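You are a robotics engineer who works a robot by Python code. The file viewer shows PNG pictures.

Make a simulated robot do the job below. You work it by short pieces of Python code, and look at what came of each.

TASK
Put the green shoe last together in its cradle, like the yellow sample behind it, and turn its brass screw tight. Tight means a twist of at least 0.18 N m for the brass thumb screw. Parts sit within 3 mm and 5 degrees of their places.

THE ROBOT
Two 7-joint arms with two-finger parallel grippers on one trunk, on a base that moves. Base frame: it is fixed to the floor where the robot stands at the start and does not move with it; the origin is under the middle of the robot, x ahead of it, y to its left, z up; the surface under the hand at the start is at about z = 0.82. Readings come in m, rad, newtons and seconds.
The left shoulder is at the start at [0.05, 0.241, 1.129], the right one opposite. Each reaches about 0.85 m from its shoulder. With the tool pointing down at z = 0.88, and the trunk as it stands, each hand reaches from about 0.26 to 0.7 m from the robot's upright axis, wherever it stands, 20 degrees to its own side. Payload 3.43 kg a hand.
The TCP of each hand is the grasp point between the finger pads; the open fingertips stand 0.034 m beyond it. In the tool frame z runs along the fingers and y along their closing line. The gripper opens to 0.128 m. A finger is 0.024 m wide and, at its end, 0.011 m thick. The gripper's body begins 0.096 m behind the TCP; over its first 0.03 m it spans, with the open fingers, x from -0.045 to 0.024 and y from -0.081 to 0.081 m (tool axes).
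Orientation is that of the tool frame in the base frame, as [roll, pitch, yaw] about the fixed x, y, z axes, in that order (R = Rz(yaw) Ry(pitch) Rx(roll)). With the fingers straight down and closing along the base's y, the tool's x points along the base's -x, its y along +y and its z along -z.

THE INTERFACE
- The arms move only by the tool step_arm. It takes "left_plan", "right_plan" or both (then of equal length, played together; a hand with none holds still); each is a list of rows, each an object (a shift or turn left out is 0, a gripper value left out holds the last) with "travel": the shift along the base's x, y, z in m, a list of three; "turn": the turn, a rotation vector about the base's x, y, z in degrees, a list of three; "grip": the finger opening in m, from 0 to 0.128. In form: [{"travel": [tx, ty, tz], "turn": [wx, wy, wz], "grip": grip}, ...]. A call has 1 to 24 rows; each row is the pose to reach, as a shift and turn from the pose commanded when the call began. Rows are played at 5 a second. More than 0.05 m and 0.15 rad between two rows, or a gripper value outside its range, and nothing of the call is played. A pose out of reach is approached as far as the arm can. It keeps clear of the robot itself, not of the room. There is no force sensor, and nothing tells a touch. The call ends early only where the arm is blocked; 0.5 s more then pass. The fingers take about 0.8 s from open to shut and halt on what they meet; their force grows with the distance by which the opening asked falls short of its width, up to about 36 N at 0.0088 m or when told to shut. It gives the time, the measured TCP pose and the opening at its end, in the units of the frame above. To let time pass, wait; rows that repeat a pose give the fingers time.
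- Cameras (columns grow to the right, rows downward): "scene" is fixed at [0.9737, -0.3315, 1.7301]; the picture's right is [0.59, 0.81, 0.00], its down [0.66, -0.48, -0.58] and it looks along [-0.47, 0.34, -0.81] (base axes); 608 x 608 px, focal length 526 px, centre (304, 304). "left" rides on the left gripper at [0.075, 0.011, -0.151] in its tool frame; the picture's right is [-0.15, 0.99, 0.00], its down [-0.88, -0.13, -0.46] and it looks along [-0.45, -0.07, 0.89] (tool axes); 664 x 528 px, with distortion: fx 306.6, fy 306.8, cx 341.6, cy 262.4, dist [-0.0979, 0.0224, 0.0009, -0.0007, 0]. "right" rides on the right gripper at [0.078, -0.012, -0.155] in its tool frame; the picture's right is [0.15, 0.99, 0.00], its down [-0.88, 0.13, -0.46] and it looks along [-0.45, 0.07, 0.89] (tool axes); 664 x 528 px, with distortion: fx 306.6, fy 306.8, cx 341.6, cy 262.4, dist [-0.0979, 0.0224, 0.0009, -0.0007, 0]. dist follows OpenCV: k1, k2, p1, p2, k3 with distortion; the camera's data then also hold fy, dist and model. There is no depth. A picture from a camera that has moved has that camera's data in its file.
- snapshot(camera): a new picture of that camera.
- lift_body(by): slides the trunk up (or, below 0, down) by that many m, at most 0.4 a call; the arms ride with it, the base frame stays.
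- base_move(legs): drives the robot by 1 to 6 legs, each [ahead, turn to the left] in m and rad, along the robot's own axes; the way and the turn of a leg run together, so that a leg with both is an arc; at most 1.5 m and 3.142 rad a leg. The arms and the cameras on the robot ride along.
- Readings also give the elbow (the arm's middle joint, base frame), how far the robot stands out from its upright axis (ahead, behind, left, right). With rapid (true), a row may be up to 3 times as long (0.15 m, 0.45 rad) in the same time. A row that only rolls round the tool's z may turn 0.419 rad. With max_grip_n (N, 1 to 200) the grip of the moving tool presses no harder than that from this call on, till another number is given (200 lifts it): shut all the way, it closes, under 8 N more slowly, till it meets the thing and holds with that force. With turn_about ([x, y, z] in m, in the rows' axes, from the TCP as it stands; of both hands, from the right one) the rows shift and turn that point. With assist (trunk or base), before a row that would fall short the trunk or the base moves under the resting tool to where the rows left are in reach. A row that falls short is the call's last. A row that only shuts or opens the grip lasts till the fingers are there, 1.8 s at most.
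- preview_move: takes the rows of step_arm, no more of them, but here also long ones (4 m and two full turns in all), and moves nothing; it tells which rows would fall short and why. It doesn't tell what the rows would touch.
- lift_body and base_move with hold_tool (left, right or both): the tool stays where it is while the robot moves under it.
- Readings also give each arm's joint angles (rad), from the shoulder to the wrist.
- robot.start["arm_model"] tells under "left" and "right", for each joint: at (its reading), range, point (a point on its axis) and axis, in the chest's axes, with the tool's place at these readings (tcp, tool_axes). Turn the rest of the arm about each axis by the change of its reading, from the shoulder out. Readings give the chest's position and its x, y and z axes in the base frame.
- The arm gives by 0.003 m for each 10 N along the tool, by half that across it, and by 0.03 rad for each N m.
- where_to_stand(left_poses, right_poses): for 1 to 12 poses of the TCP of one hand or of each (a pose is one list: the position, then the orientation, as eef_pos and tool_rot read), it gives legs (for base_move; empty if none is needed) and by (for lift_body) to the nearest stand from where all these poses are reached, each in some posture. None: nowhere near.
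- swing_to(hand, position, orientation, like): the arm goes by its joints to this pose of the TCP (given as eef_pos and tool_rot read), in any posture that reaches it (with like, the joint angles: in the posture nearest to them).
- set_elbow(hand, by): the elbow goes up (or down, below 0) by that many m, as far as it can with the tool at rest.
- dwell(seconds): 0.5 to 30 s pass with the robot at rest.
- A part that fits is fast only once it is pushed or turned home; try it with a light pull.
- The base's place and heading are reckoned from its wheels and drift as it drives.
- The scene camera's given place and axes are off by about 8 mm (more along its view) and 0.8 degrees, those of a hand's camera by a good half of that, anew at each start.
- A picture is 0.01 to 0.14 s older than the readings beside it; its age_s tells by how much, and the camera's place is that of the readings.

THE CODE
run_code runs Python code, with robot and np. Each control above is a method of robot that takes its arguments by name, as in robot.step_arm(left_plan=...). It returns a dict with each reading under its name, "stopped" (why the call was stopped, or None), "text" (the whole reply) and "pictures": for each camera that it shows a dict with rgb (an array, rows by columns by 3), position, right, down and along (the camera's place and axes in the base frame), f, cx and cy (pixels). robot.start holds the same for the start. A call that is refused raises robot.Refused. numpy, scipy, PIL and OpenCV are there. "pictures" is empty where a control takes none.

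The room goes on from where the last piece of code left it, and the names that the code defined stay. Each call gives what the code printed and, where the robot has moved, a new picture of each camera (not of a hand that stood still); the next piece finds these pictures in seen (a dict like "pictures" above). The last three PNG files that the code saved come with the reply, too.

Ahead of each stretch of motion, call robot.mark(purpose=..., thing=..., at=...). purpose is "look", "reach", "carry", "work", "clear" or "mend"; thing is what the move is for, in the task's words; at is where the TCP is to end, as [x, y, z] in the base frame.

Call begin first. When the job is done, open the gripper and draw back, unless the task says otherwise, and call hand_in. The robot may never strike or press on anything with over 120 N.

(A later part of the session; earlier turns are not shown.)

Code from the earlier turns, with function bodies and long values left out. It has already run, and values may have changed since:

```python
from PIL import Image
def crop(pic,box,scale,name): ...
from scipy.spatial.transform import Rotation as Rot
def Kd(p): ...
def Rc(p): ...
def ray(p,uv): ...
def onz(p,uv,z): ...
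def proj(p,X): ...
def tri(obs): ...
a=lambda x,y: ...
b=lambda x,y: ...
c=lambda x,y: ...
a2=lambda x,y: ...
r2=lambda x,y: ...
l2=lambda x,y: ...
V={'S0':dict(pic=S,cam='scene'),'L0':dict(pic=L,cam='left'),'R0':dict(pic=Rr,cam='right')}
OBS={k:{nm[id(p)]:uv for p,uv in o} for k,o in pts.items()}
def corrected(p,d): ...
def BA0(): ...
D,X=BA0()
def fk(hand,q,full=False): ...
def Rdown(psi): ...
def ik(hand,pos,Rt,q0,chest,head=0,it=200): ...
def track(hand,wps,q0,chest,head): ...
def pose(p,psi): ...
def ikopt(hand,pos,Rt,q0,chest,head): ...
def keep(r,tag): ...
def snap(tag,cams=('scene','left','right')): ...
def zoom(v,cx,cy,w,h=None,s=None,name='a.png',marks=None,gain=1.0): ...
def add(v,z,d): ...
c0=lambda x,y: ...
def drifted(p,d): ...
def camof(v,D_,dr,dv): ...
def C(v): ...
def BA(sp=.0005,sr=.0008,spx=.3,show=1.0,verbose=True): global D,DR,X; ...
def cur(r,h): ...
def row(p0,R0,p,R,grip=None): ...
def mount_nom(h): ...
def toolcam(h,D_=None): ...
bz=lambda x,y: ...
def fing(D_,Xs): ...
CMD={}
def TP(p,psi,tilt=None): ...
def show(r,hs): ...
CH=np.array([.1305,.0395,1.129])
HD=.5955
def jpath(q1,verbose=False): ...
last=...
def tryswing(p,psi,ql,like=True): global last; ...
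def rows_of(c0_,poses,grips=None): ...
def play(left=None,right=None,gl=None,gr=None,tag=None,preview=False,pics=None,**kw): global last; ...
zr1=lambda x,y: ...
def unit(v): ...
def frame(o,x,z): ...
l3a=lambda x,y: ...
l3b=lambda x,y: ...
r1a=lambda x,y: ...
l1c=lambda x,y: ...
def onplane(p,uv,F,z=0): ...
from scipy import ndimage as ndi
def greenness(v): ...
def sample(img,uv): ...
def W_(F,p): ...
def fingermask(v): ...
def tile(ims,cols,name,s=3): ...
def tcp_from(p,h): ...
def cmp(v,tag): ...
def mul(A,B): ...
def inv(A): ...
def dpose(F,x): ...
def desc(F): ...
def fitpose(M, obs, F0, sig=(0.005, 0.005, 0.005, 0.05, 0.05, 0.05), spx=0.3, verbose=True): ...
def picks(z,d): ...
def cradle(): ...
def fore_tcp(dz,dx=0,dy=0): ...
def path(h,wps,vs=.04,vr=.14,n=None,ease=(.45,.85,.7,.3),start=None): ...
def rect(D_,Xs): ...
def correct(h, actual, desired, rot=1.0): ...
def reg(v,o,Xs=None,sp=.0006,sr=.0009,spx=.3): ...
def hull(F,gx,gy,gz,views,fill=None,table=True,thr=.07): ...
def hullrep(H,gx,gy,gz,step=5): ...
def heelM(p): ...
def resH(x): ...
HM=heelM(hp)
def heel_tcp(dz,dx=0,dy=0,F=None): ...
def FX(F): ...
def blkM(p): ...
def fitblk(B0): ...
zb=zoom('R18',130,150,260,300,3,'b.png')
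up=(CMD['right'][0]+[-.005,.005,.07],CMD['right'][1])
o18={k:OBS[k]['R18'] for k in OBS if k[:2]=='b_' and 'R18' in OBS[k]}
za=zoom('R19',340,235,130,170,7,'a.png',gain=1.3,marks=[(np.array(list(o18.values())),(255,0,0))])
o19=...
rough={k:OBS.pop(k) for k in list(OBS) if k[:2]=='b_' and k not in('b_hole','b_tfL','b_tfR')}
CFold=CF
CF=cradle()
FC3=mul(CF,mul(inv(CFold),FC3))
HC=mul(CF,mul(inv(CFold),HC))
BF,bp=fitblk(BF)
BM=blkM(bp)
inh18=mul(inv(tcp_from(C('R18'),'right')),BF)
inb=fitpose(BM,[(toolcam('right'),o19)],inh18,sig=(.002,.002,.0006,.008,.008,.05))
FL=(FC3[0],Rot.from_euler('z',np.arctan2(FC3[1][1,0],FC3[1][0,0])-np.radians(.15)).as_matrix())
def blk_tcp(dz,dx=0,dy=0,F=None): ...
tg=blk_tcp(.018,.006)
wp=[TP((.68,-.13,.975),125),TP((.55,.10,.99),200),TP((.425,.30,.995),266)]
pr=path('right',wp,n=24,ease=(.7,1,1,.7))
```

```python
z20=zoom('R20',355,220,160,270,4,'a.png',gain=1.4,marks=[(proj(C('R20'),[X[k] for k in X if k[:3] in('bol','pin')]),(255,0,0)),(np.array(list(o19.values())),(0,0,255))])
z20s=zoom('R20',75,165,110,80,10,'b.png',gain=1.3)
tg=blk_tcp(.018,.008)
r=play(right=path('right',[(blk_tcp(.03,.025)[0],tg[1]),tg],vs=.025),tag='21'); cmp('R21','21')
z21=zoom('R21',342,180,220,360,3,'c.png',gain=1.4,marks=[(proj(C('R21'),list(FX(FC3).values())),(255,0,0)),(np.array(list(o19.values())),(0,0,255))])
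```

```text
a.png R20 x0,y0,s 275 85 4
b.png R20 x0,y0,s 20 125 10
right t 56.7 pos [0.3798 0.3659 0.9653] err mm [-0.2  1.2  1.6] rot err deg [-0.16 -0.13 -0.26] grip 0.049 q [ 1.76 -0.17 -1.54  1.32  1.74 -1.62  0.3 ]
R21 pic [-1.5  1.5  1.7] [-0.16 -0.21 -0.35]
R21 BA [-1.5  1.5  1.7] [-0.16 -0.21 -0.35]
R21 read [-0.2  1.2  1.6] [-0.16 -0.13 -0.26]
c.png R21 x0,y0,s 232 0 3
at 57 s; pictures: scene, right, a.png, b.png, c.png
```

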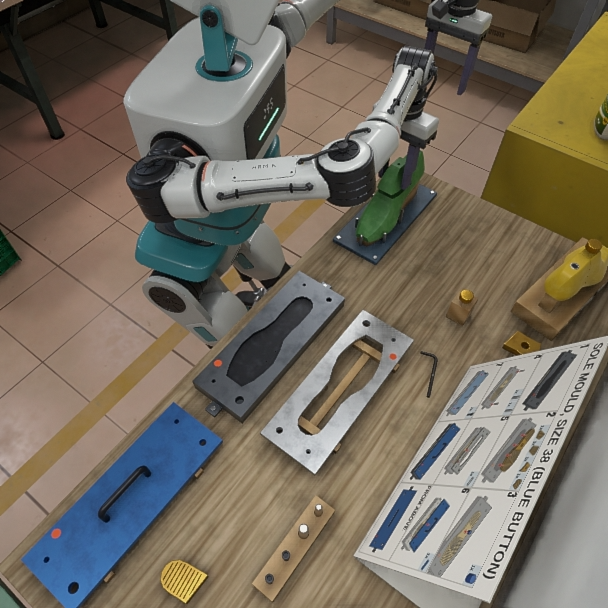

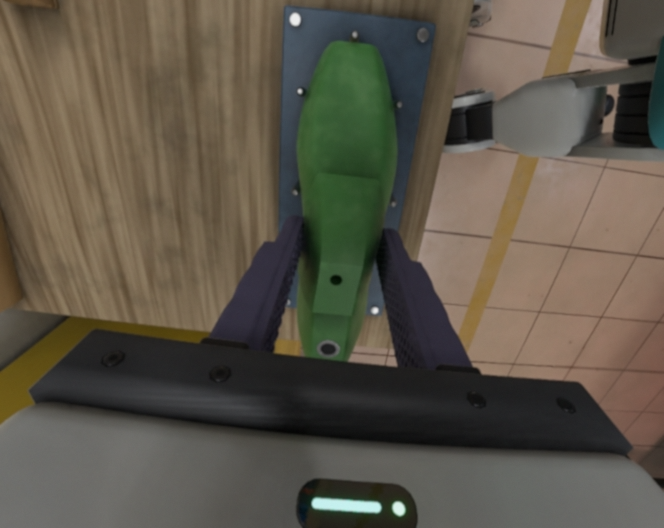

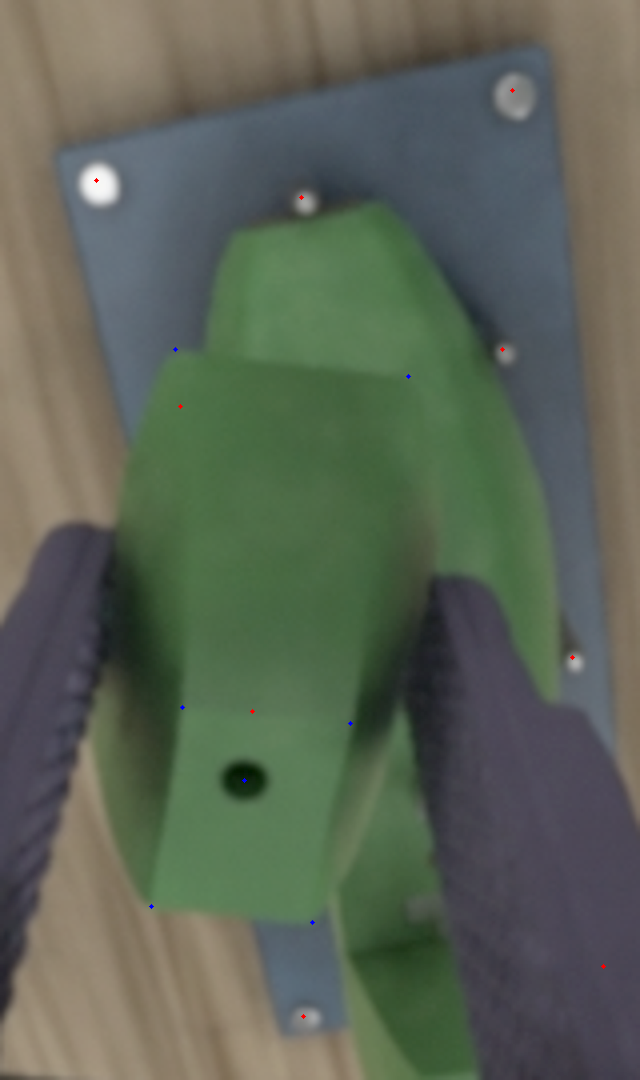

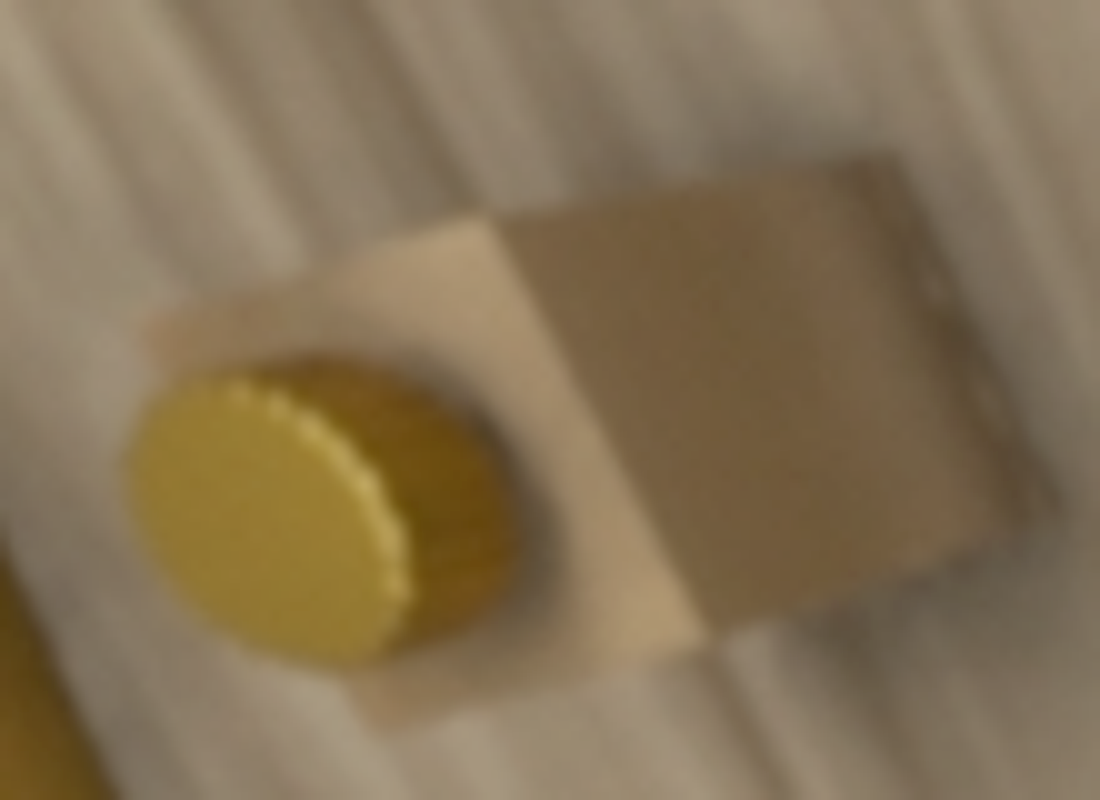

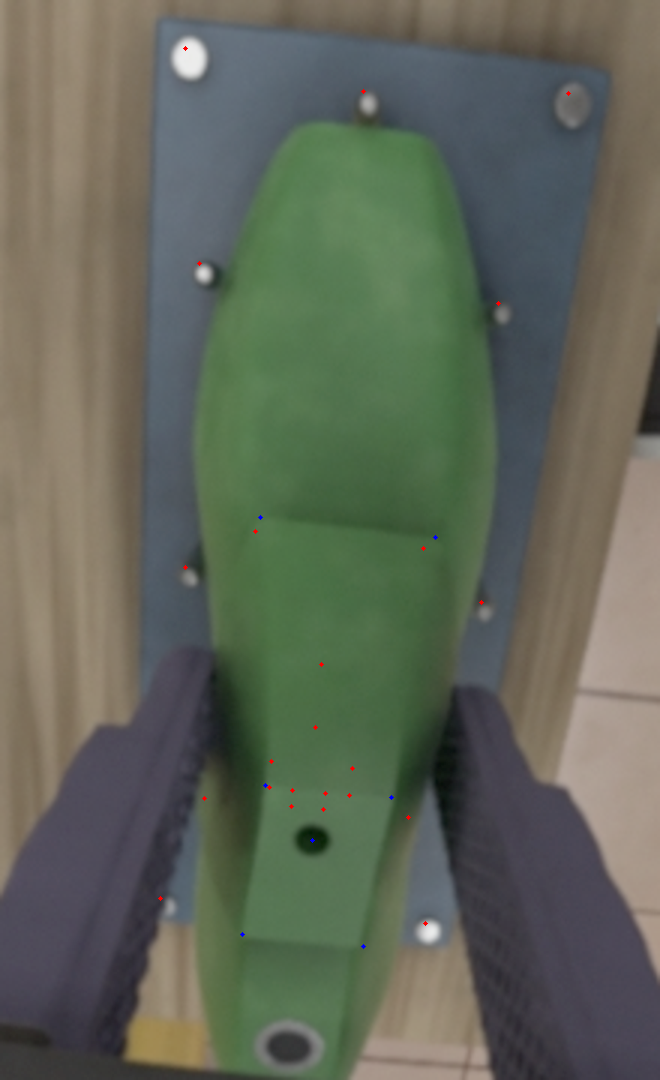

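```python
za=zoom('R21',358,65,170,130,7,'a.png',gain=1.2)
zb=zoom('R21',342,215,130,110,9,'b.png',gain=1.5)
zc=zoom('R21',338,320,110,100,10,'c.png',gain=1.5,marks=[(proj(C('R21'),W_(HC,HM['thimble'])),(255,0,0))])
```

```text
a.png R21 x0,y0,s 273 0 7
b.png R21 x0,y0,s 277 160 9
c.png R21 x0,y0,s 283 270 10
at 57 s; pictures: a.png, b.png, c.png
```

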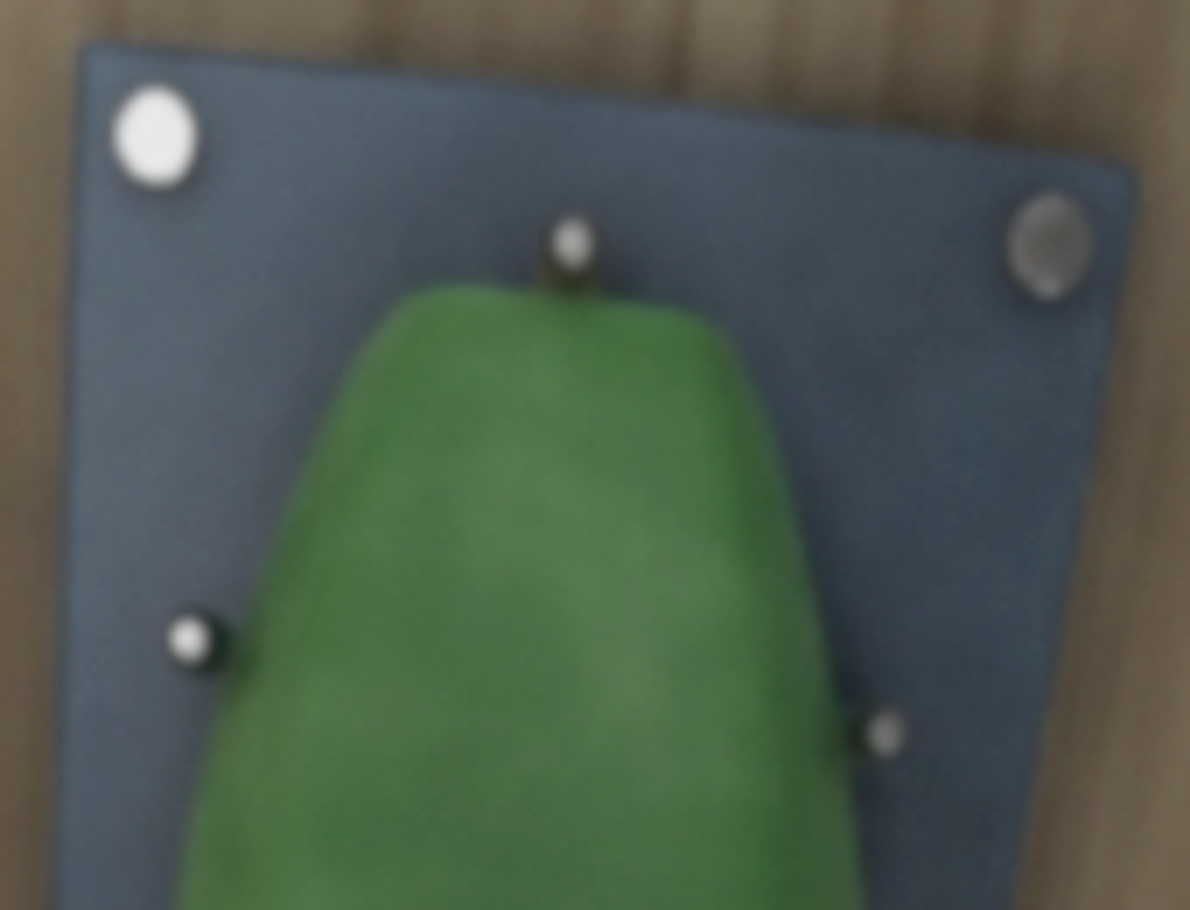

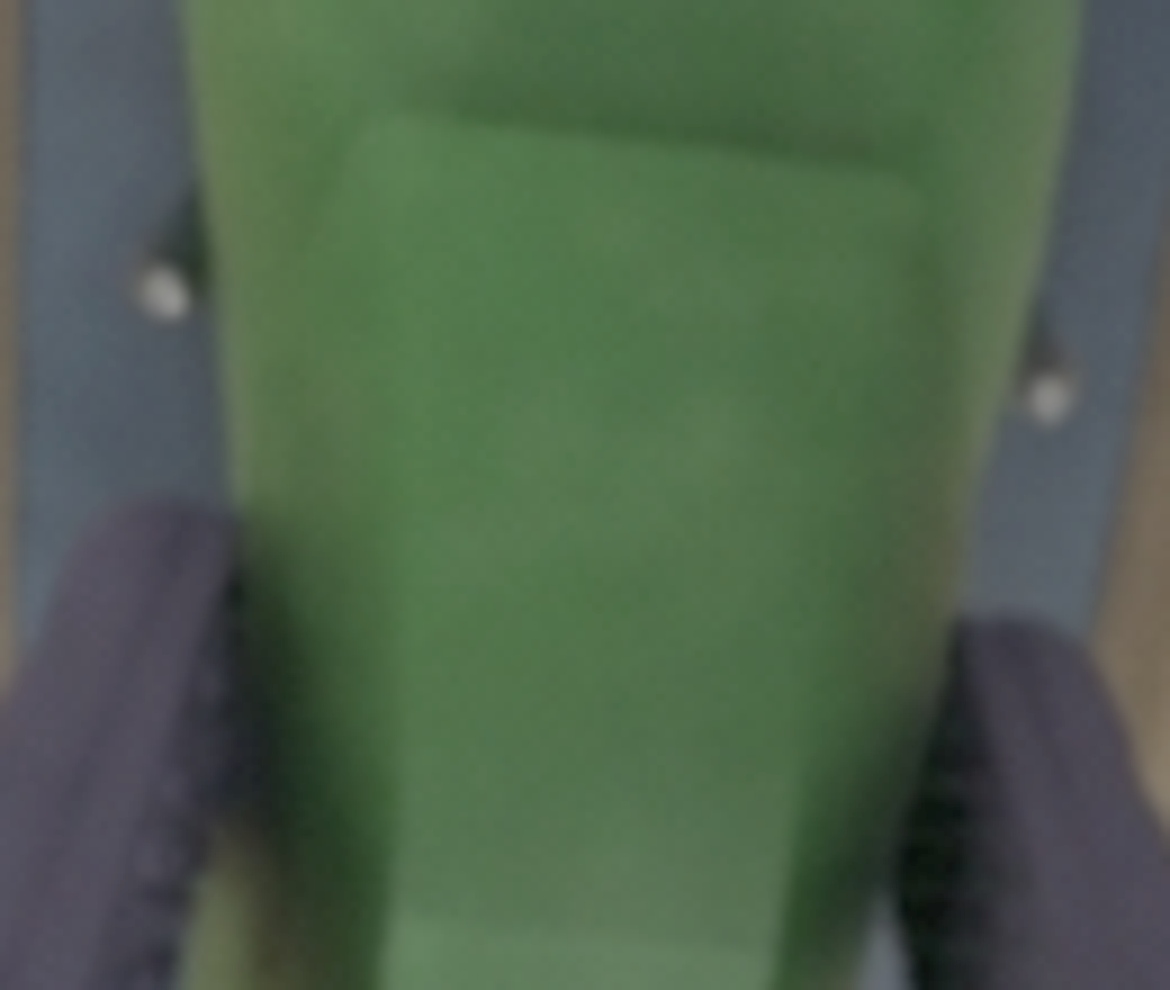

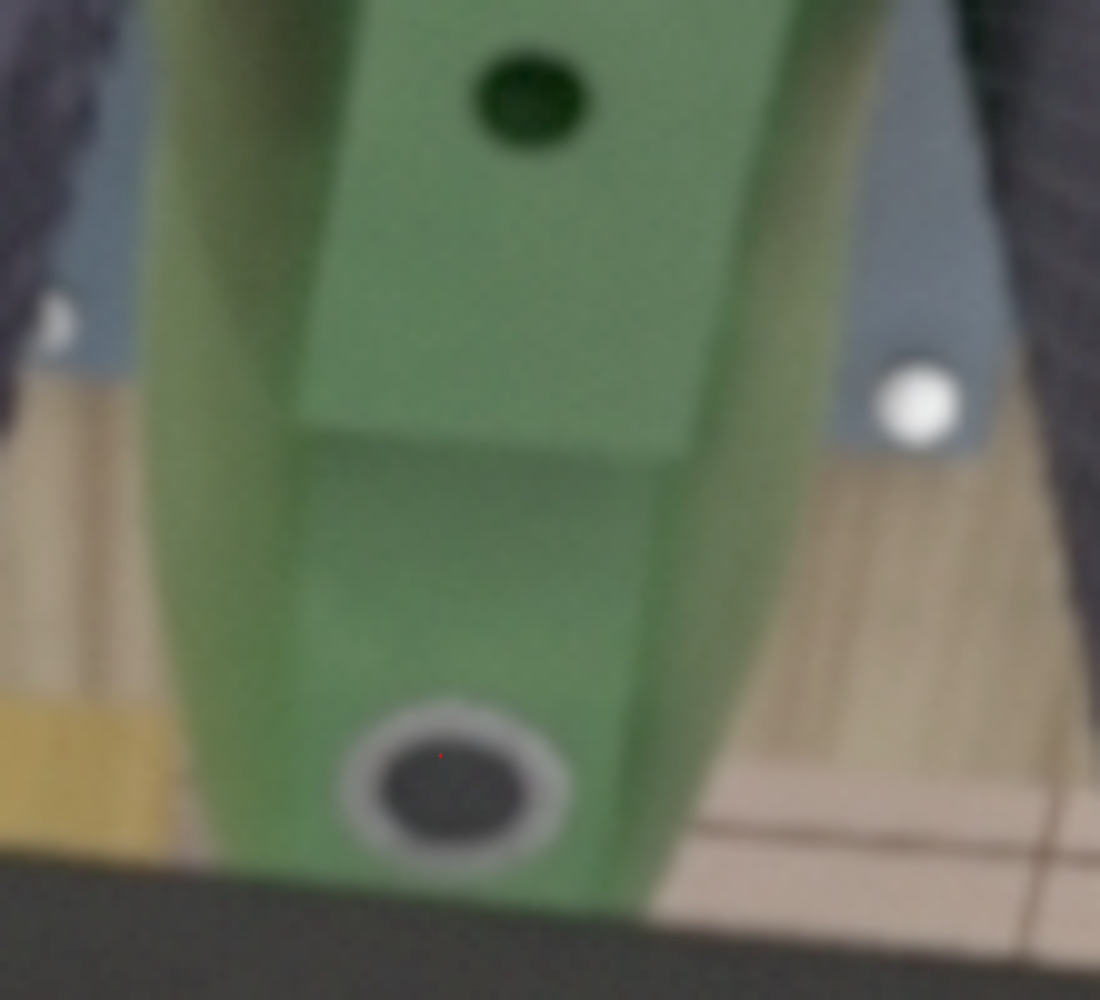

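```python
add('R21',za,dict(bolt_far_toe=(156,136),bolt_near_toe=(1050,245),pin_toe=(573,242),pin_f1=(189,639),pin_n1=(886,732)))
add('R21',zb,dict(pin_f2=(165,294),pin_n2=(1049,399)))
add('R21',zc,dict(bolt_near_heel=(918,405)))
add('R20',z20,dict(bolt_far_toe=(99,185),bolt_near_toe=(515,96),pin_toe=(305,202),pin_n1=(505,353),pin_n2=(575,662),bolt_far_heel=(306,1018)))
add('R20',z20s,dict(scr_top=(266,520)))
th21=zc(454,791)
def rebuild():
    global CF,FC3,HC,inb,FL,inh18
    rough={k:OBS.pop(k) for k in list(OBS) if k[:2]=='b_' and k not in('b_hole','b_tfL','b_tfR')}
    CFold=CF; tc_old=toolcam('right'); BA(sp=.0008,sr=.001); OBS.update(rough)
    CF=cradle(); print('cradle shift',desc(mul(inv(CFold),CF)))
    FC3=mul(CF,mul(inv(CFold),FC3)); HC=mul(CF,mul(inv(CFold),HC))
rebuild()
BF,bp=fitblk(BF); BM=blkM(bp)
inh18=mul(inv(tcp_from(C('R18'),'right')),BF); print(desc(inh18))
o21=dict(o19); o21.update(picks(zc,dict(b_hole=(530,101),b_trL=(298,424),b_trR=(686,463))))
inb=fitpose(BM,[(toolcam('right'),o19),(toolcam('right'),o21)],inh18,sig=(.002,.002,.0006,.008,.008,.05),spx=.4)
for v in ('R17','R18','R20','R21'): cmp(v,v[1:])
print('thimble px resid',proj(C('R21'),W_(HC,HM['thimble']))[0]-th21,'thimble in fore',onplane(C('R21'),th21,FC3,.0461)*1000,'expected',(FC3[1].T@(W_(HC,HM['thimble'])-FC3[0]))*1000)
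act=tcp_from(C('R21'),'right'); rel=mul(inv(FC3),mul(act,inb)); print('block in fore',desc(rel),'dowel hole',W_(rel,[.02,0,0])*1000)
```

```text
L0 16 rms 0.32 dv [0.18 0.15 0.13] [-0.031 -0.016 -0.024] [('bolt_far_heel', array([-1.1,  1.1]))]
L1 21 rms 0.27 dv [-0.06 -0.56 -1.02] [ 0.021 -0.018  0.016] [('f_cL', array([-0.3, -1.2]))]
L10 11 rms 0.19 dv [-0.44 -0.53  0.06] [ 0.012 -0.031  0.017] []
L11 9 rms 0.18 dv [-0.65  0.57  0.4 ] [-0.002  0.017  0.018] []
L13 4 rms 0.14 dv [ 0.03 -0.17  0.31] [ 0.002 -0.01   0.026] []
L14 2 rms 0.11 dv [-0.46 -0.91 -0.04] [ 0.017 -0.006 -0.011] []
L16 2 rms 0.09 dv [0.56 0.59 0.08] [-0.011  0.005  0.013] []
L17 2 rms 0.15 dv [-1.4   0.23 -0.48] [ 0.003 -0.035 -0.028] []
L3 29 rms 0.25 dv [ 0.07 -0.31 -0.2 ] [-0.016  0.     0.031] []
L4 18 rms 0.2 dv [-0.01 -0.78  0.49] [ 0.021  0.075 -0.061] []
L5 13 rms 0.21 dv [-0.04  0.28  0.29] [0.004 0.004 0.02 ] []
L6 9 rms 0.18 dv [ 0.33 -0.2  -0.27] [ 0.001 -0.002  0.008] []
L7 4 rms 0.23 dv [ 0.16 -0.12 -0.71] [ 0.021 -0.029 -0.003] []
L8 5 rms 0.18 dv [-0.63 -0.18 -0.52] [-0.018  0.01  -0.024] []
R0 18 rms 0.18 dv [-0.01 -0.14 -0.28] [-0.02   0.014  0.005] []
R1 28 rms 0.32 dv [ 0.06 -0.29 -1.51] [ 0.022 -0.028  0.019] [('f_cL', array([-0.5, -1.2]))]
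R17 9 rms 0.1 dv [ 0.95 -0.68 -0.37] [0.017 0.009 0.029] []
R18 6 rms 0.11 dv [-0.69 -1.32 -0.05] [ 0.014 -0.001 -0.009] []
R2 13 rms 0.11 dv [-0.5  -0.2   0.32] [-0.008 -0.008 -0.002] []
R20 7 rms 0.09 dv [-0.46 -0.58 -0.29] [ 0.006 -0.017  0.014] []
R21 8 rms 0.11 dv [-0.89 -2.18 -0.02] [ 0.043 -0.007 -0.031] []
S0 37 rms 0.19 dv [-0.  0.  0.] [ 0.  0. -0.] []
scene [-2.99  2.46 -8.32] [-0.713  0.605  0.454] sd [2.2 1.8 1.4] [0.09 0.11 0.08]
left [ -2.61  -0.46 -13.78] [-0.326 -0.129  0.591] sd [0.3 0.3 0.5] [0.05 0.05 0.05]
right [ 1.09 -1.14  5.03] [-0.224 -0.245  0.038] sd [0.3 0.4 0.5] [0.07 0.06 0.05]
drift [-0.0005  0.0025 -0.0102]
cradle shift [-0.2  -0.15  0.  ] rot [ 0.    0.   -0.01]
[ 735.81 -284.01  818.46] rot [ 0.    0.   73.54] sd [0.11 0.21 0.61] 0.29
[ 44.86 -22.55  11.78  10.11   9.33 -12.98  46.87  17.07 -19.17  26.01] [0.58 0.21 0.18 0.23 0.28 0.28 0.28 0.38 0.42 0.24] 0.6220137925655292
[-7.14 -2.22 37.81] rot [179.9    0.     0.17]
fit d [ 0.45 -0.81 -0.08] [-0.42 -0.07  2.18] sd [0.16 0.22 0.33] [0.29 0.24 0.23] rms px 0.47
R17 pic [-0.8 -0.6 -1.1] [0.15 0.19 0.05]
R17 BA [ 0.3  0.  -1.1] [0.17 0.16 0.03]
R17 read [-0.5  2.  -2.9] [-0.03  0.1   0.04]
R18 pic [ 1.8 -1.5  0.2] [0.12 0.06 0.03]
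R18 BA [ 1.3 -0.1 -0.3] [0.14 0.07 0.03]
R18 read [ 1.9 -0.5  0.9] [-0.05  0.05  0.12]
R20 pic [-1.7  0.4 -0.6] [-0.02  0.21 -0.2 ]
R20 BA [-1.1 -0.2 -0.6] [-0.02  0.2  -0.22]
R20 read [-0.3 -0.2 -0.8] [ 0.01  0.21 -0.14]
R21 pic [-1.5  1.5  1.7] [-0.16 -0.21 -0.35]
R21 BA [ 0.1 -0.1  0.7] [-0.19 -0.24 -0.32]
R21 read [-0.2  1.2  1.6] [-0.16 -0.13 -0.26]
thimble px resid [0.1884 0.1269] thimble in fore [-57.656    0.5064  46.1   ] expected [-57.7098   0.3684  46.1512]
block in fore [ 8.62  0.51 18.98] rot [ 0.35 -0.37 -0.59] dowel hole [28.6226  0.3037 19.1052]
at 57 s; pictures: none, as the robot has not moved
```

```python
FL=(FC3[0],CF[1]@Rot.from_euler('z',-.15,degrees=True).as_matrix())
t1=correct('right',act,blk_tcp(.0145,.002),rot=.7); t2=correct('right',act,blk_tcp(.012,.0004),rot=.7)
r=play(right=path('right',[t1,t2],vs=.004),tag='22'); cmp('R22','22')
def blob(v,uv,rad,sign=1,it=4,frac=.5):
    g=V[v]['pic']['rgb'].astype(float).mean(2)*sign; u=np.array(uv,float)
    for _ in range(it):
        xs=np.arange(-rad,rad+.01,.25); gx_,gy_=np.meshgrid(xs,xs); m=gx_**2+gy_**2<=rad**2
        p=ndi.map_coordinates(g,[u[1]+gy_,u[0]+gx_],order=1); ring=m&(gx_**2+gy_**2>(rad-1)**2)
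        bg=np.percentile(p[ring],75); pk=p[m].max(); w=np.clip((p-bg)/(pk-bg+1e-6)-frac*.5,0,frac)*m
        u=u+[(w*gx_).sum()/w.sum(),(w*gy_).sum()/w.sum()]
    return u
def autoreg(v,names,Xs=None,ref=None):
    Xs=Xs or X; pr_={k:proj(C(v),Xs[k])[0] for k in names}
    o={k:blob(v,pr_[k],11 if k[:4]=='bolt' else 7) for k in names}
    o={k:blob(v,o[k],10 if k[:4]=='bolt' else 5.5) for k in names}
    reg(v,o,Xs,sp=.001,sr=.001); print({k:(proj(C(v),Xs[k])[0]-o[k]).round(1) for k in o}); return o
names=['bolt_far_toe','bolt_near_toe','pin_toe','pin_f1','pin_n1','pin_f2','pin_n2','bolt_near_heel']
print('check on R21',{k:(blob('R21',OBS[k]['R21'],10 if k[:4]=='bolt' else 5.5)-OBS[k]['R21']).round(1) for k in names})
print({k:proj(C('R22'),X[k])[0].round() for k in names})
o22=autoreg('R22',[k for k in names if proj(C('R22'),X[k])[0][1]>10])
act=tcp_from(C('R22'),'right'); rel=mul(inv(FC3),mul(act,inb)); print('block in fore',desc(rel),'dowel hole',W_(rel,[.02,0,0])*1000)
z22=zoom('R22',342,180,220,360,3,'c.png',gain=1.4,marks=[(np.array(list(o22.values())),(255,0,0)),(np.array(list(o21.values())),(0,0,255)),(proj(C('R22'),W_(HC,HM['thimble'])),(255,255,0))])
```

```text
right t 58.0 pos [0.3785 0.373  0.9568] err mm [1.1 0.6 0. ] rot err deg [0.1  0.11 0.02] grip 0.049 q [ 1.76 -0.19 -1.57  1.29  1.75 -1.59  0.27]
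R22 pic [-1.7  0.3 -0.7] [ 0.11  0.11 -0.1 ]
R22 BA [-1.7  0.3 -0.7] [ 0.11  0.11 -0.1 ]
R22 read [1.1 0.6 0. ] [0.1  0.11 0.02]
check on R21 {'bolt_far_toe': array([-0.2, -0.1]), 'bolt_near_toe': array([-1.1, -0.2]), 'pin_toe': array([-0.2, -0.1]), 'pin_f1': array([-0.3, -0.1]), 'pin_n1': array([0. , 0.3]), 'pin_f2': array([-0.1,  0.2]), 'pin_n2': array([0.1, 0.1]), 'bolt_near_heel': array([0.3, 0.2])}
{'bolt_far_toe': array([291.,  -1.]), 'bolt_near_toe': array([425.,  17.]), 'pin_toe': array([354.,  14.]), 'pin_f1': array([296.,  75.]), 'pin_n1': array([400.,  90.]), 'pin_f2': array([290., 182.]), 'pin_n2': array([394., 195.]), 'bolt_near_heel': array([373., 306.])}
reg R22 [-1.77 -1.74 -0.57] [ 0.05 -0.01  0.01] rms 0.31
{'bolt_near_toe': array([1. , 0.2]), 'pin_toe': array([-0.2, -0.1]), 'pin_f1': array([-0.2,  0.2]), 'pin_n1': array([-0.2, -0.1]), 'pin_f2': array([0. , 0.1]), 'pin_n2': array([-0. , -0.1]), 'bolt_near_heel': array([-0.1, -0.3])}
block in fore [ 1.06  0.29 10.32] rot [-0.06  0.07 -0.2 ] dowel hole [21.0601  0.2151 10.2936]
c.png R22 x0,y0,s 232 0 3
at 58 s; pictures: scene, right, c.png
```

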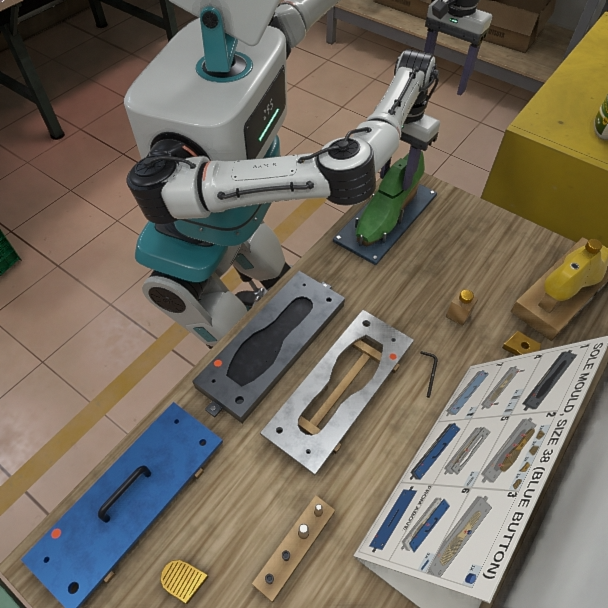

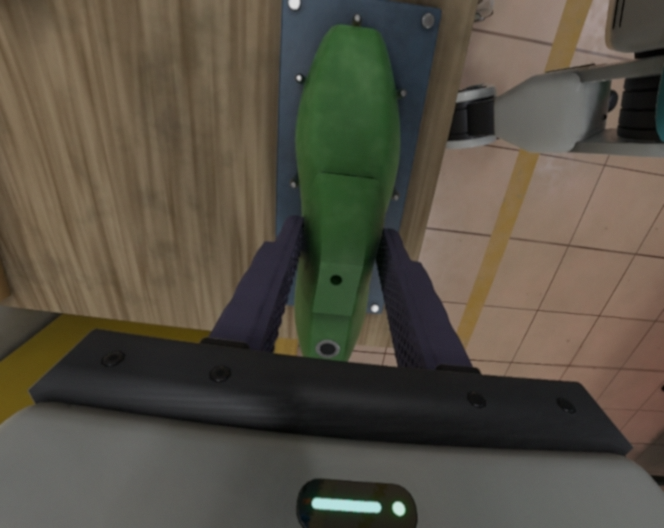

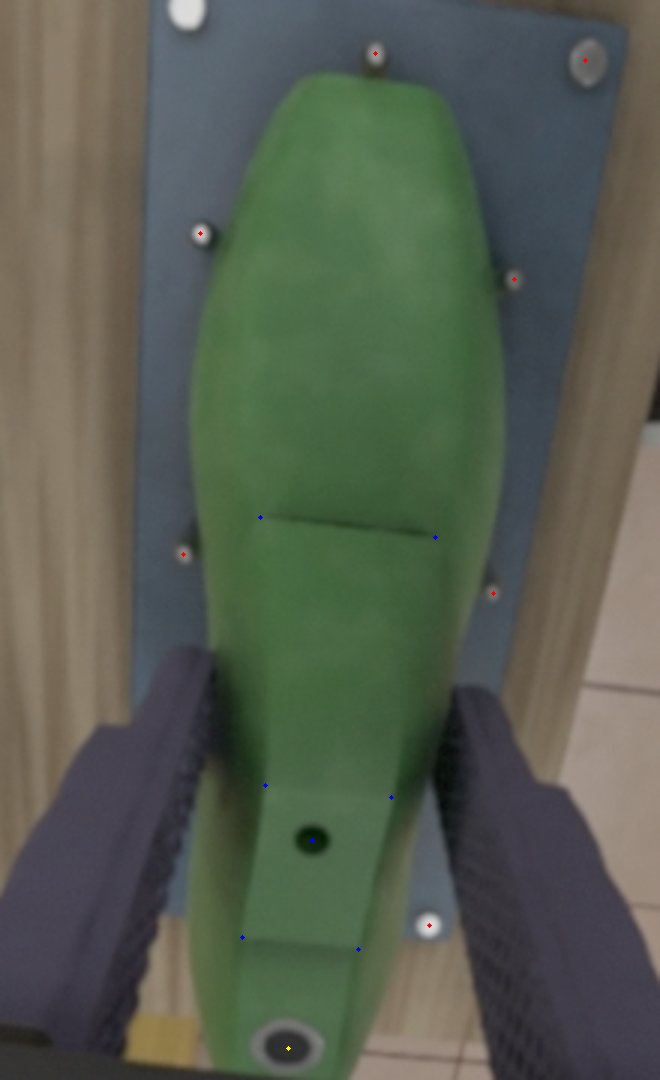

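```python
t1=correct('right',act,blk_tcp(.010,-.0001),rot=0); t2=correct('right',act,blk_tcp(.004,-.0001),rot=0)
r=play(right=path('right',[t1,t2],vs=.003,vr=.05),tag='23'); cmp('R23','23')
nm2=['pin_f1','pin_n1','pin_f2','pin_n2','bolt_near_heel']
o23=autoreg('R23',nm2)
act=tcp_from(C('R23'),'right'); rel=mul(inv(FC3),mul(act,inb)); print('block in fore',desc(rel),'dowel hole',W_(rel,[.02,0,0])*1000)
print('hole px',blob('R23',o21['b_hole'],9,-1)-blob('R21',o21['b_hole'],9,-1))
if rel[0][2]<.0058:
    t3=(CMD['right'][0]+[0,0,-rel[0][2]-.004],CMD['right'][1])
    r=play(right=path('right',[t3],vs=.003),tag='24'); cmp('R24','24')
    o24=autoreg('R24',nm2)
    act=tcp_from(C('R24'),'right'); rel=mul(inv(FC3),mul(act,inb)); print('block in fore',desc(rel),'dowel hole',W_(rel,[.02,0,0])*1000)
    print('hole px',blob('R24',o21['b_hole'],9,-1)-blob('R21',o21['b_hole'],9,-1))
    zoom('R24',342,255,150,230,5,'c.png',gain=1.4,marks=[(np.array(list(o24.values())),(255,0,0)),(np.array(list(o21.values())),(0,0,255)),(proj(C('R24'),W_(HC,HM['thimble'])),(255,255,0))])
```

```text
right t 59.3 pos [0.3777 0.3728 0.9484] err mm [ 1.1 -0.9 -2.1] rot err deg [0.24 0.03 0.07] grip 0.049 q [ 1.74 -0.2  -1.58  1.29  1.74 -1.58  0.27]
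R23 pic [0.6 0.1 0.3] [ 0.02  0.09 -0.03]
R23 BA [0.6 0.1 0.3] [ 0.02  0.09 -0.03]
R23 read [ 1.1 -0.9 -2.1] [0.24 0.03 0.07]
reg R23 [ 0.33 -1.81  1.37] [ 0.02 -0.01  0.01] rms 0.16
{'pin_f1': array([0.1, 0.2]), 'pin_n1': array([ 0. , -0.2]), 'pin_f2': array([0.1, 0. ]), 'pin_n2': array([ 0. , -0.1]), 'bolt_near_heel': array([-0.3, -0.1])}
block in fore [-0.12 -0.22  3.25] rot [-0.07  0.   -0.13] dowel hole [19.8817 -0.2606  3.246 ]
hole px [-0.0161 -0.0231]
right t 60.5 pos [0.3767 0.3731 0.946 ] err mm [ 0.1 -0.6  2.8] rot err deg [-0.14  0.11  0.13] grip 0.049 q [ 1.74 -0.2  -1.58  1.28  1.73 -1.58  0.27]
R24 pic [-0.   0.6  3.2] [-0.22  0.06 -0.03]
R24 BA [-0.   0.6  3.2] [-0.22  0.06 -0.03]
R24 read [ 0.1 -0.6  2.8] [-0.14  0.11  0.13]
reg R24 [-0.34 -2.03  0.56] [ 0.02 -0.   -0.02] rms 0.19
{'pin_f1': array([0.2, 0.1]), 'pin_n1': array([-0.3, -0.4]), 'pin_f2': array([0.1, 0.2]), 'pin_n2': array([ 0.1, -0.1]), 'bolt_near_heel': array([-0.1, -0. ])}
block in fore [-0.15  0.01 -0.48] rot [-0.11 -0.23 -0.1 ] dowel hole [19.8479 -0.0274 -0.395 ]
hole px [-0.0169  0.0254]
c.png R24 x0,y0,s 267 140 5
at 61 s; pictures: scene, right, c.png
```

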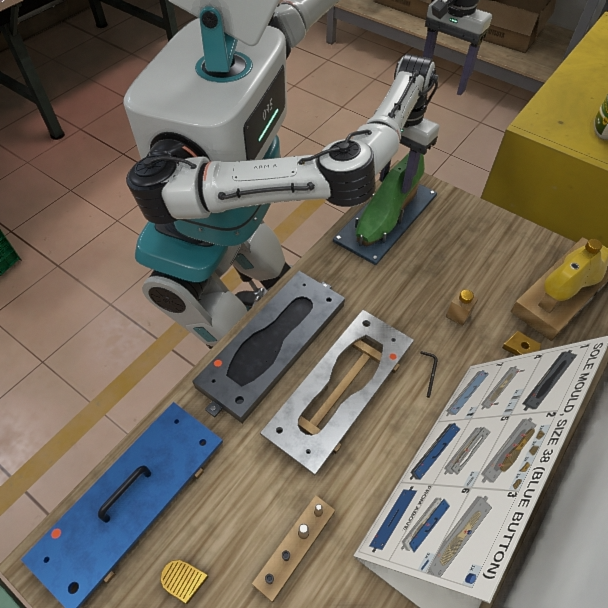

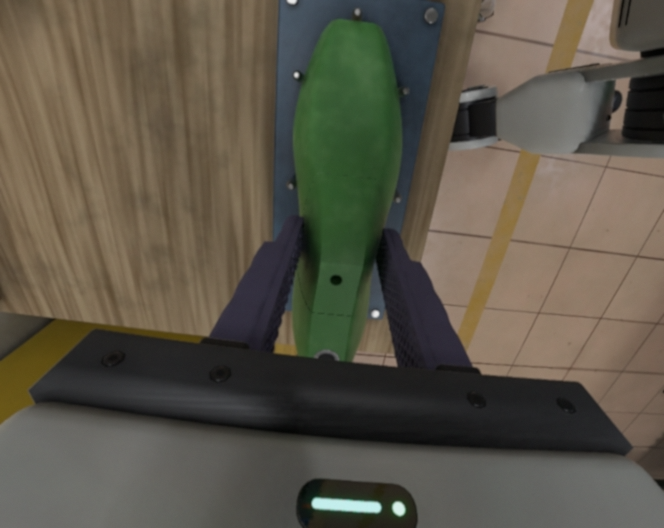

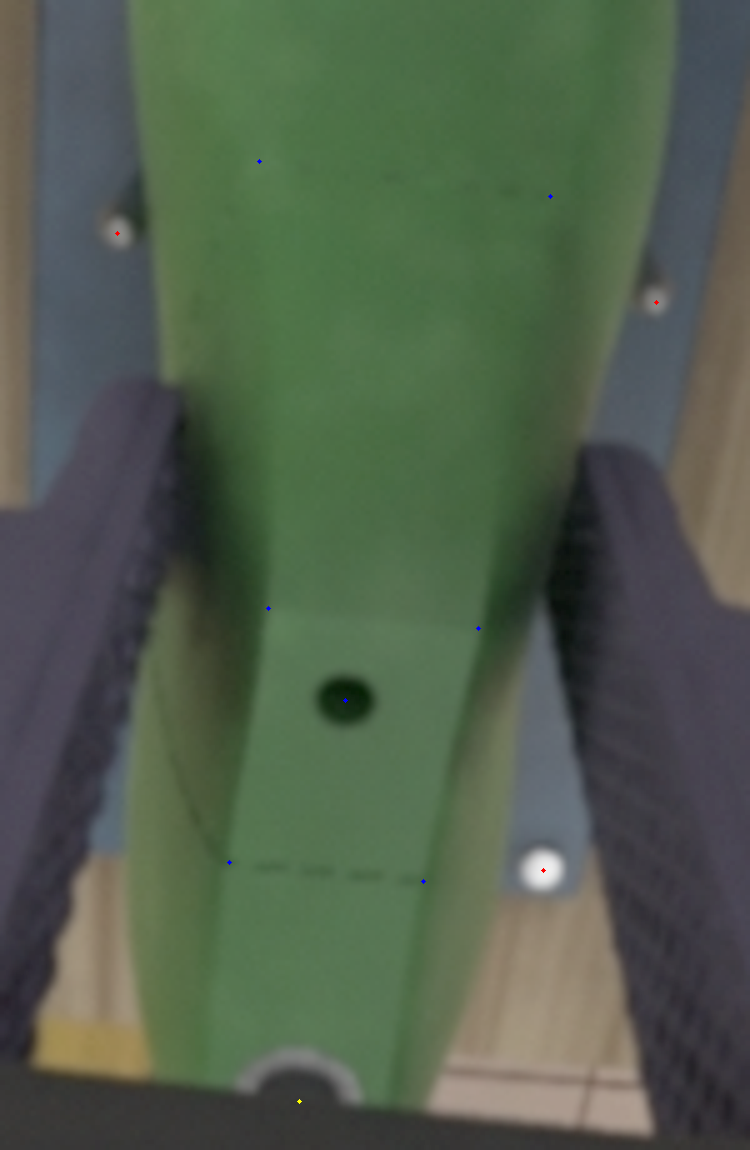

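```python
BC=mul(act,inb); print('block hole top',W_(BC,[0,0,.045]))
print('scr',X['scr_top'])
l10e=lambda x,y:(560+(x+.5)/10-.5,80+(y+.5)/10-.5)
for nm_,o in dict(c1=[('R20',z20s(490,210)),('L3',l3b(190,655)),('R1',zr1(80,460))],c2=[('R20',z20s(707,638)),('L3',l3b(365,803)),('R1',zr1(218,515)),('L10',l10e(412,633))]).items():
    print(nm_,tri([(C(v),uv) for v,uv in o]))
zt=X['scr_top'][2]
for xy in [(125,470),(412,570),(235,378),(330,665)]: print(np.linalg.norm(onz(C('R20'),z20s(*xy),zt)-onz(C('R20'),z20s(266,520),zt)))
sx,sy=X['scr_top'][:2]; hx,hy=W_(BC,[0,0,.045])[:2]
W=[TP((hx,hy,1.01),286),TP((sx,sy,.96),330),TP((sx,sy,.91),330),TP((sx,sy,.98),330),TP((.53,.33,1.04),395),TP((hx,hy,1.055),455),TP((hx,hy,.995),455),TP((hx,hy,.995),375),TP((hx,hy,.995),295),TP((hx,hy,.995),215),TP((hx,hy,.99),140)]
play(right=W,preview=True)
q=np.array(last['right_joint angles'])
for w in W:
    for f in np.linspace(0,1,2)[1:]: q,e=ik('right',w[0],w[1],q,CH,HD); print(w[0],q.round(2),round(e,4))
```

```text
block hole top [0.3776 0.3798 0.9521]
scr [0.6845 0.2869 0.8901]
c1 (array([0.6743, 0.2629, 0.8689]), [array([-0.8, -0.2]), array([ 0.3, -0.2]), array([ 0.2, -0. ])])
c2 (array([0.6598, 0.3009, 0.8731]), [array([0.1, 0.2]), array([0.3, 0.2]), array([-0.2, -0.2]), array([ 0.4, -0.1])])
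0.012523735286401466
0.013158369544422491
0.012354539620384826
0.012979273171924382
every row is in reach
[0.3776 0.3798 1.01  ] [ 1.84 -0.24 -1.49  1.18  1.8  -1.68  0.18] 0.0001
[0.6845 0.2869 0.96  ] [ 1.69  0.2  -1.56  0.89  1.64 -1.67 -1.33] 0.0
[0.6845 0.2869 0.91  ] [ 1.61  0.21 -1.59  0.92  1.61 -1.59 -1.31] 0.0001
[0.6845 0.2869 0.98  ] [ 1.72  0.19 -1.55  0.87  1.65 -1.7  -1.33] 0.0002
[0.53 0.33 1.04] [ 1.81  0.06 -1.44  1.15  1.74 -1.8  -2.03] 0.0
[0.3776 0.3798 1.055 ] [ 1.85 -0.27 -1.35  1.1   1.75 -1.82 -2.79] 0.0
[0.3776 0.3798 0.995 ] [ 1.75 -0.24 -1.43  1.2   1.7  -1.72 -2.75] 0.0001
[0.3776 0.3798 0.995 ] [ 1.78 -0.23 -1.48  1.2   1.75 -1.69 -1.36] 0.0001
[0.3776 0.3798 0.995 ] [ 1.83 -0.23 -1.54  1.2   1.82 -1.63  0.03] 0.0001
[0.3776 0.3798 0.995 ] [ 1.91 -0.23 -1.63  1.2   1.93 -1.57  1.4 ] 0.0001
[0.3776 0.3798 0.99  ] [ 1.99 -0.24 -1.75  1.2   2.05 -1.47  2.68] 0.0
at 61 s; pictures: scene
```

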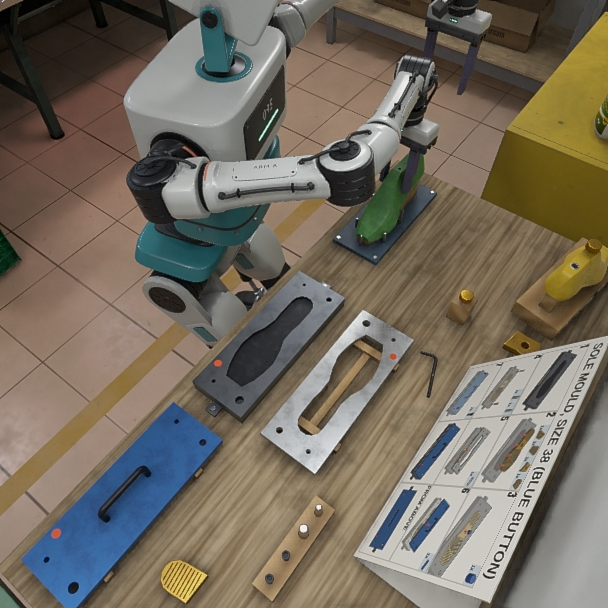

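```python
robot.mark(purpose='clear',thing='instep block of the green shoe last',at=[0.377,0.373,1.005])
e0=(CMD['right'][0]+[0,0,.003],CMD['right'][1])
r=play(right=[e0,e0],gr=[0,.072])
robot.mark(purpose='reach',thing='brass thumb screw',at=[float(sx),float(sy),0.911])
pr=path('right',[(e0[0]+[0,0,.058],e0[1]),TP((.52,.335,1.01),305),TP((sx,sy,.945),330)]); print(len(pr))
r=play(right=pr,gr=[.072]*5+[.045],tag='25'); cmp('R25','25')
za=zoom('R25',342,225,110,110,10,'a.png',gain=1.3,marks=[(proj(C('R25'),X['scr_top']),(255,0,0))])
```

```text
right t 61.4 pos [0.3763 0.3742 0.9466] err mm [-0.3  0.5  0.4] rot err deg [-0.14  0.11  0.13] grip 0.072 q [ 1.74 -0.2  -1.58  1.29  1.73 -1.58  0.27]
13
right t 64.5 pos [0.6849 0.287  0.9448] err mm [ 0.4  0.1 -0.2] rot err deg [-0.12  0.2  -0.19] grip 0.0448 q [ 1.66  0.2  -1.56  0.89  1.62 -1.65 -1.33]
R25 pic [-0.2  0.3  1.1] [-0.21  0.15 -0.28]
R25 BA [-0.2  0.3  1.1] [-0.21  0.15 -0.28]
R25 read [ 0.4  0.1 -0.2] [-0.12  0.2  -0.19]
a.png R25 x0,y0,s 287 170 10
at 64 s; pictures: scene, right, a.png
```

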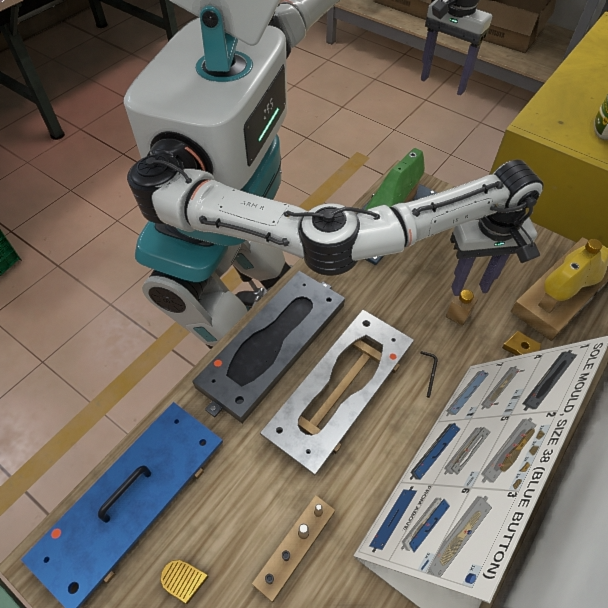

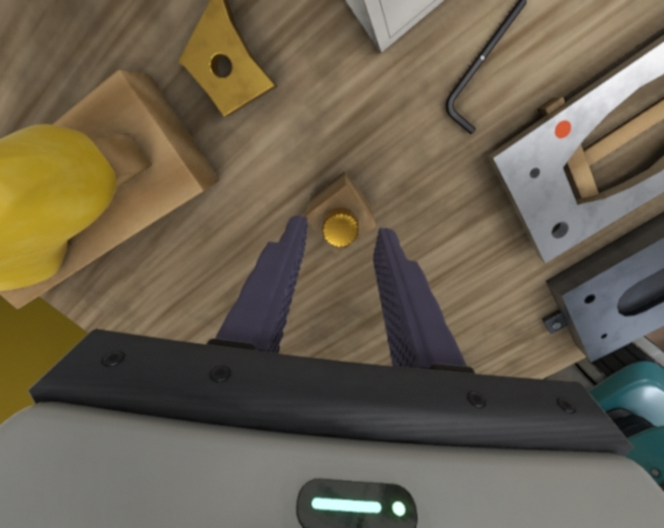

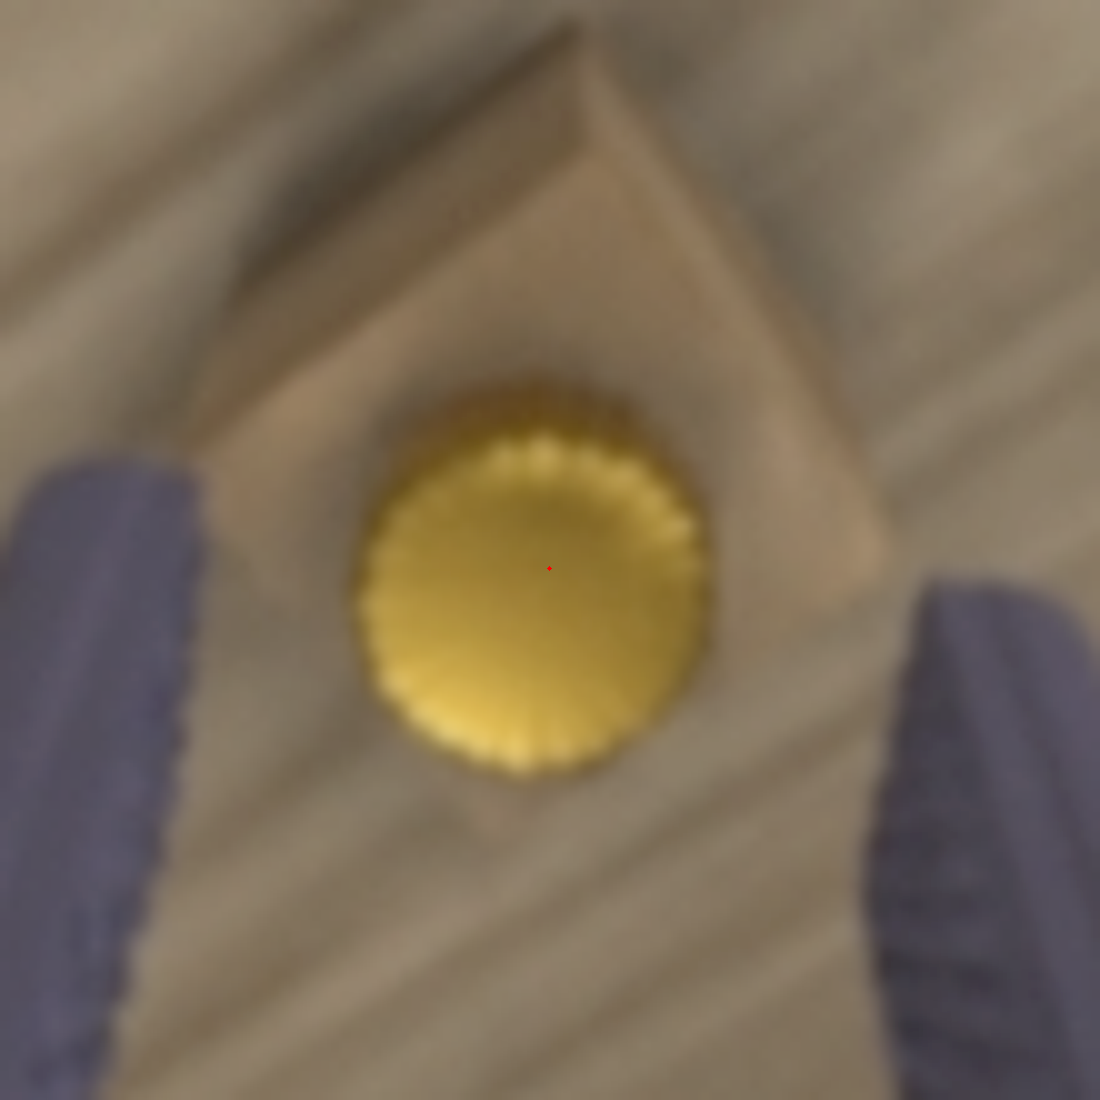

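```python
add('R25',za,dict(scr_top=(535,606)))
zb=zoom('R25',560,220,180,220,5,'a.png')
for v,o in (('R22',o22),('R23',o23),('R24',o24)):
    for k in o:
        if k!='bolt_near_toe': OBS[k][v]=o[k]
for v in ('R0','R1','R2','R17','R21','R25'):
    print(v,[blob(v,u,7,1).round(2) for u in ((399,509),)], (np.abs(V[v]['pic']['rgb'][345:420,95:590].astype(float).mean(2)-V['R0']['pic']['rgb'][345:420,95:590].astype(float).mean(2))).mean().round(1))
Image.fromarray(np.concatenate([V[v]['pic']['rgb'][325:420,60:260] for v in ('R0','R25')])).resize((1000,950),Image.BICUBIC).point(lambda x:min(255,x*2.5)).save('b.png')
```

```text
a.png R25 x0,y0,s 470 110 5
R0 [array([398.35, 508.16])] 0.0
R1 [array([398.35, 508.17])] 13.9
R2 [array([398.35, 508.16])] 13.1
R17 [array([398.36, 508.16])] 20.4
R21 [array([398.35, 508.17])] 22.9
R25 [array([398.35, 508.16])] 16.0
at 64 s; pictures: a.png, b.png
```

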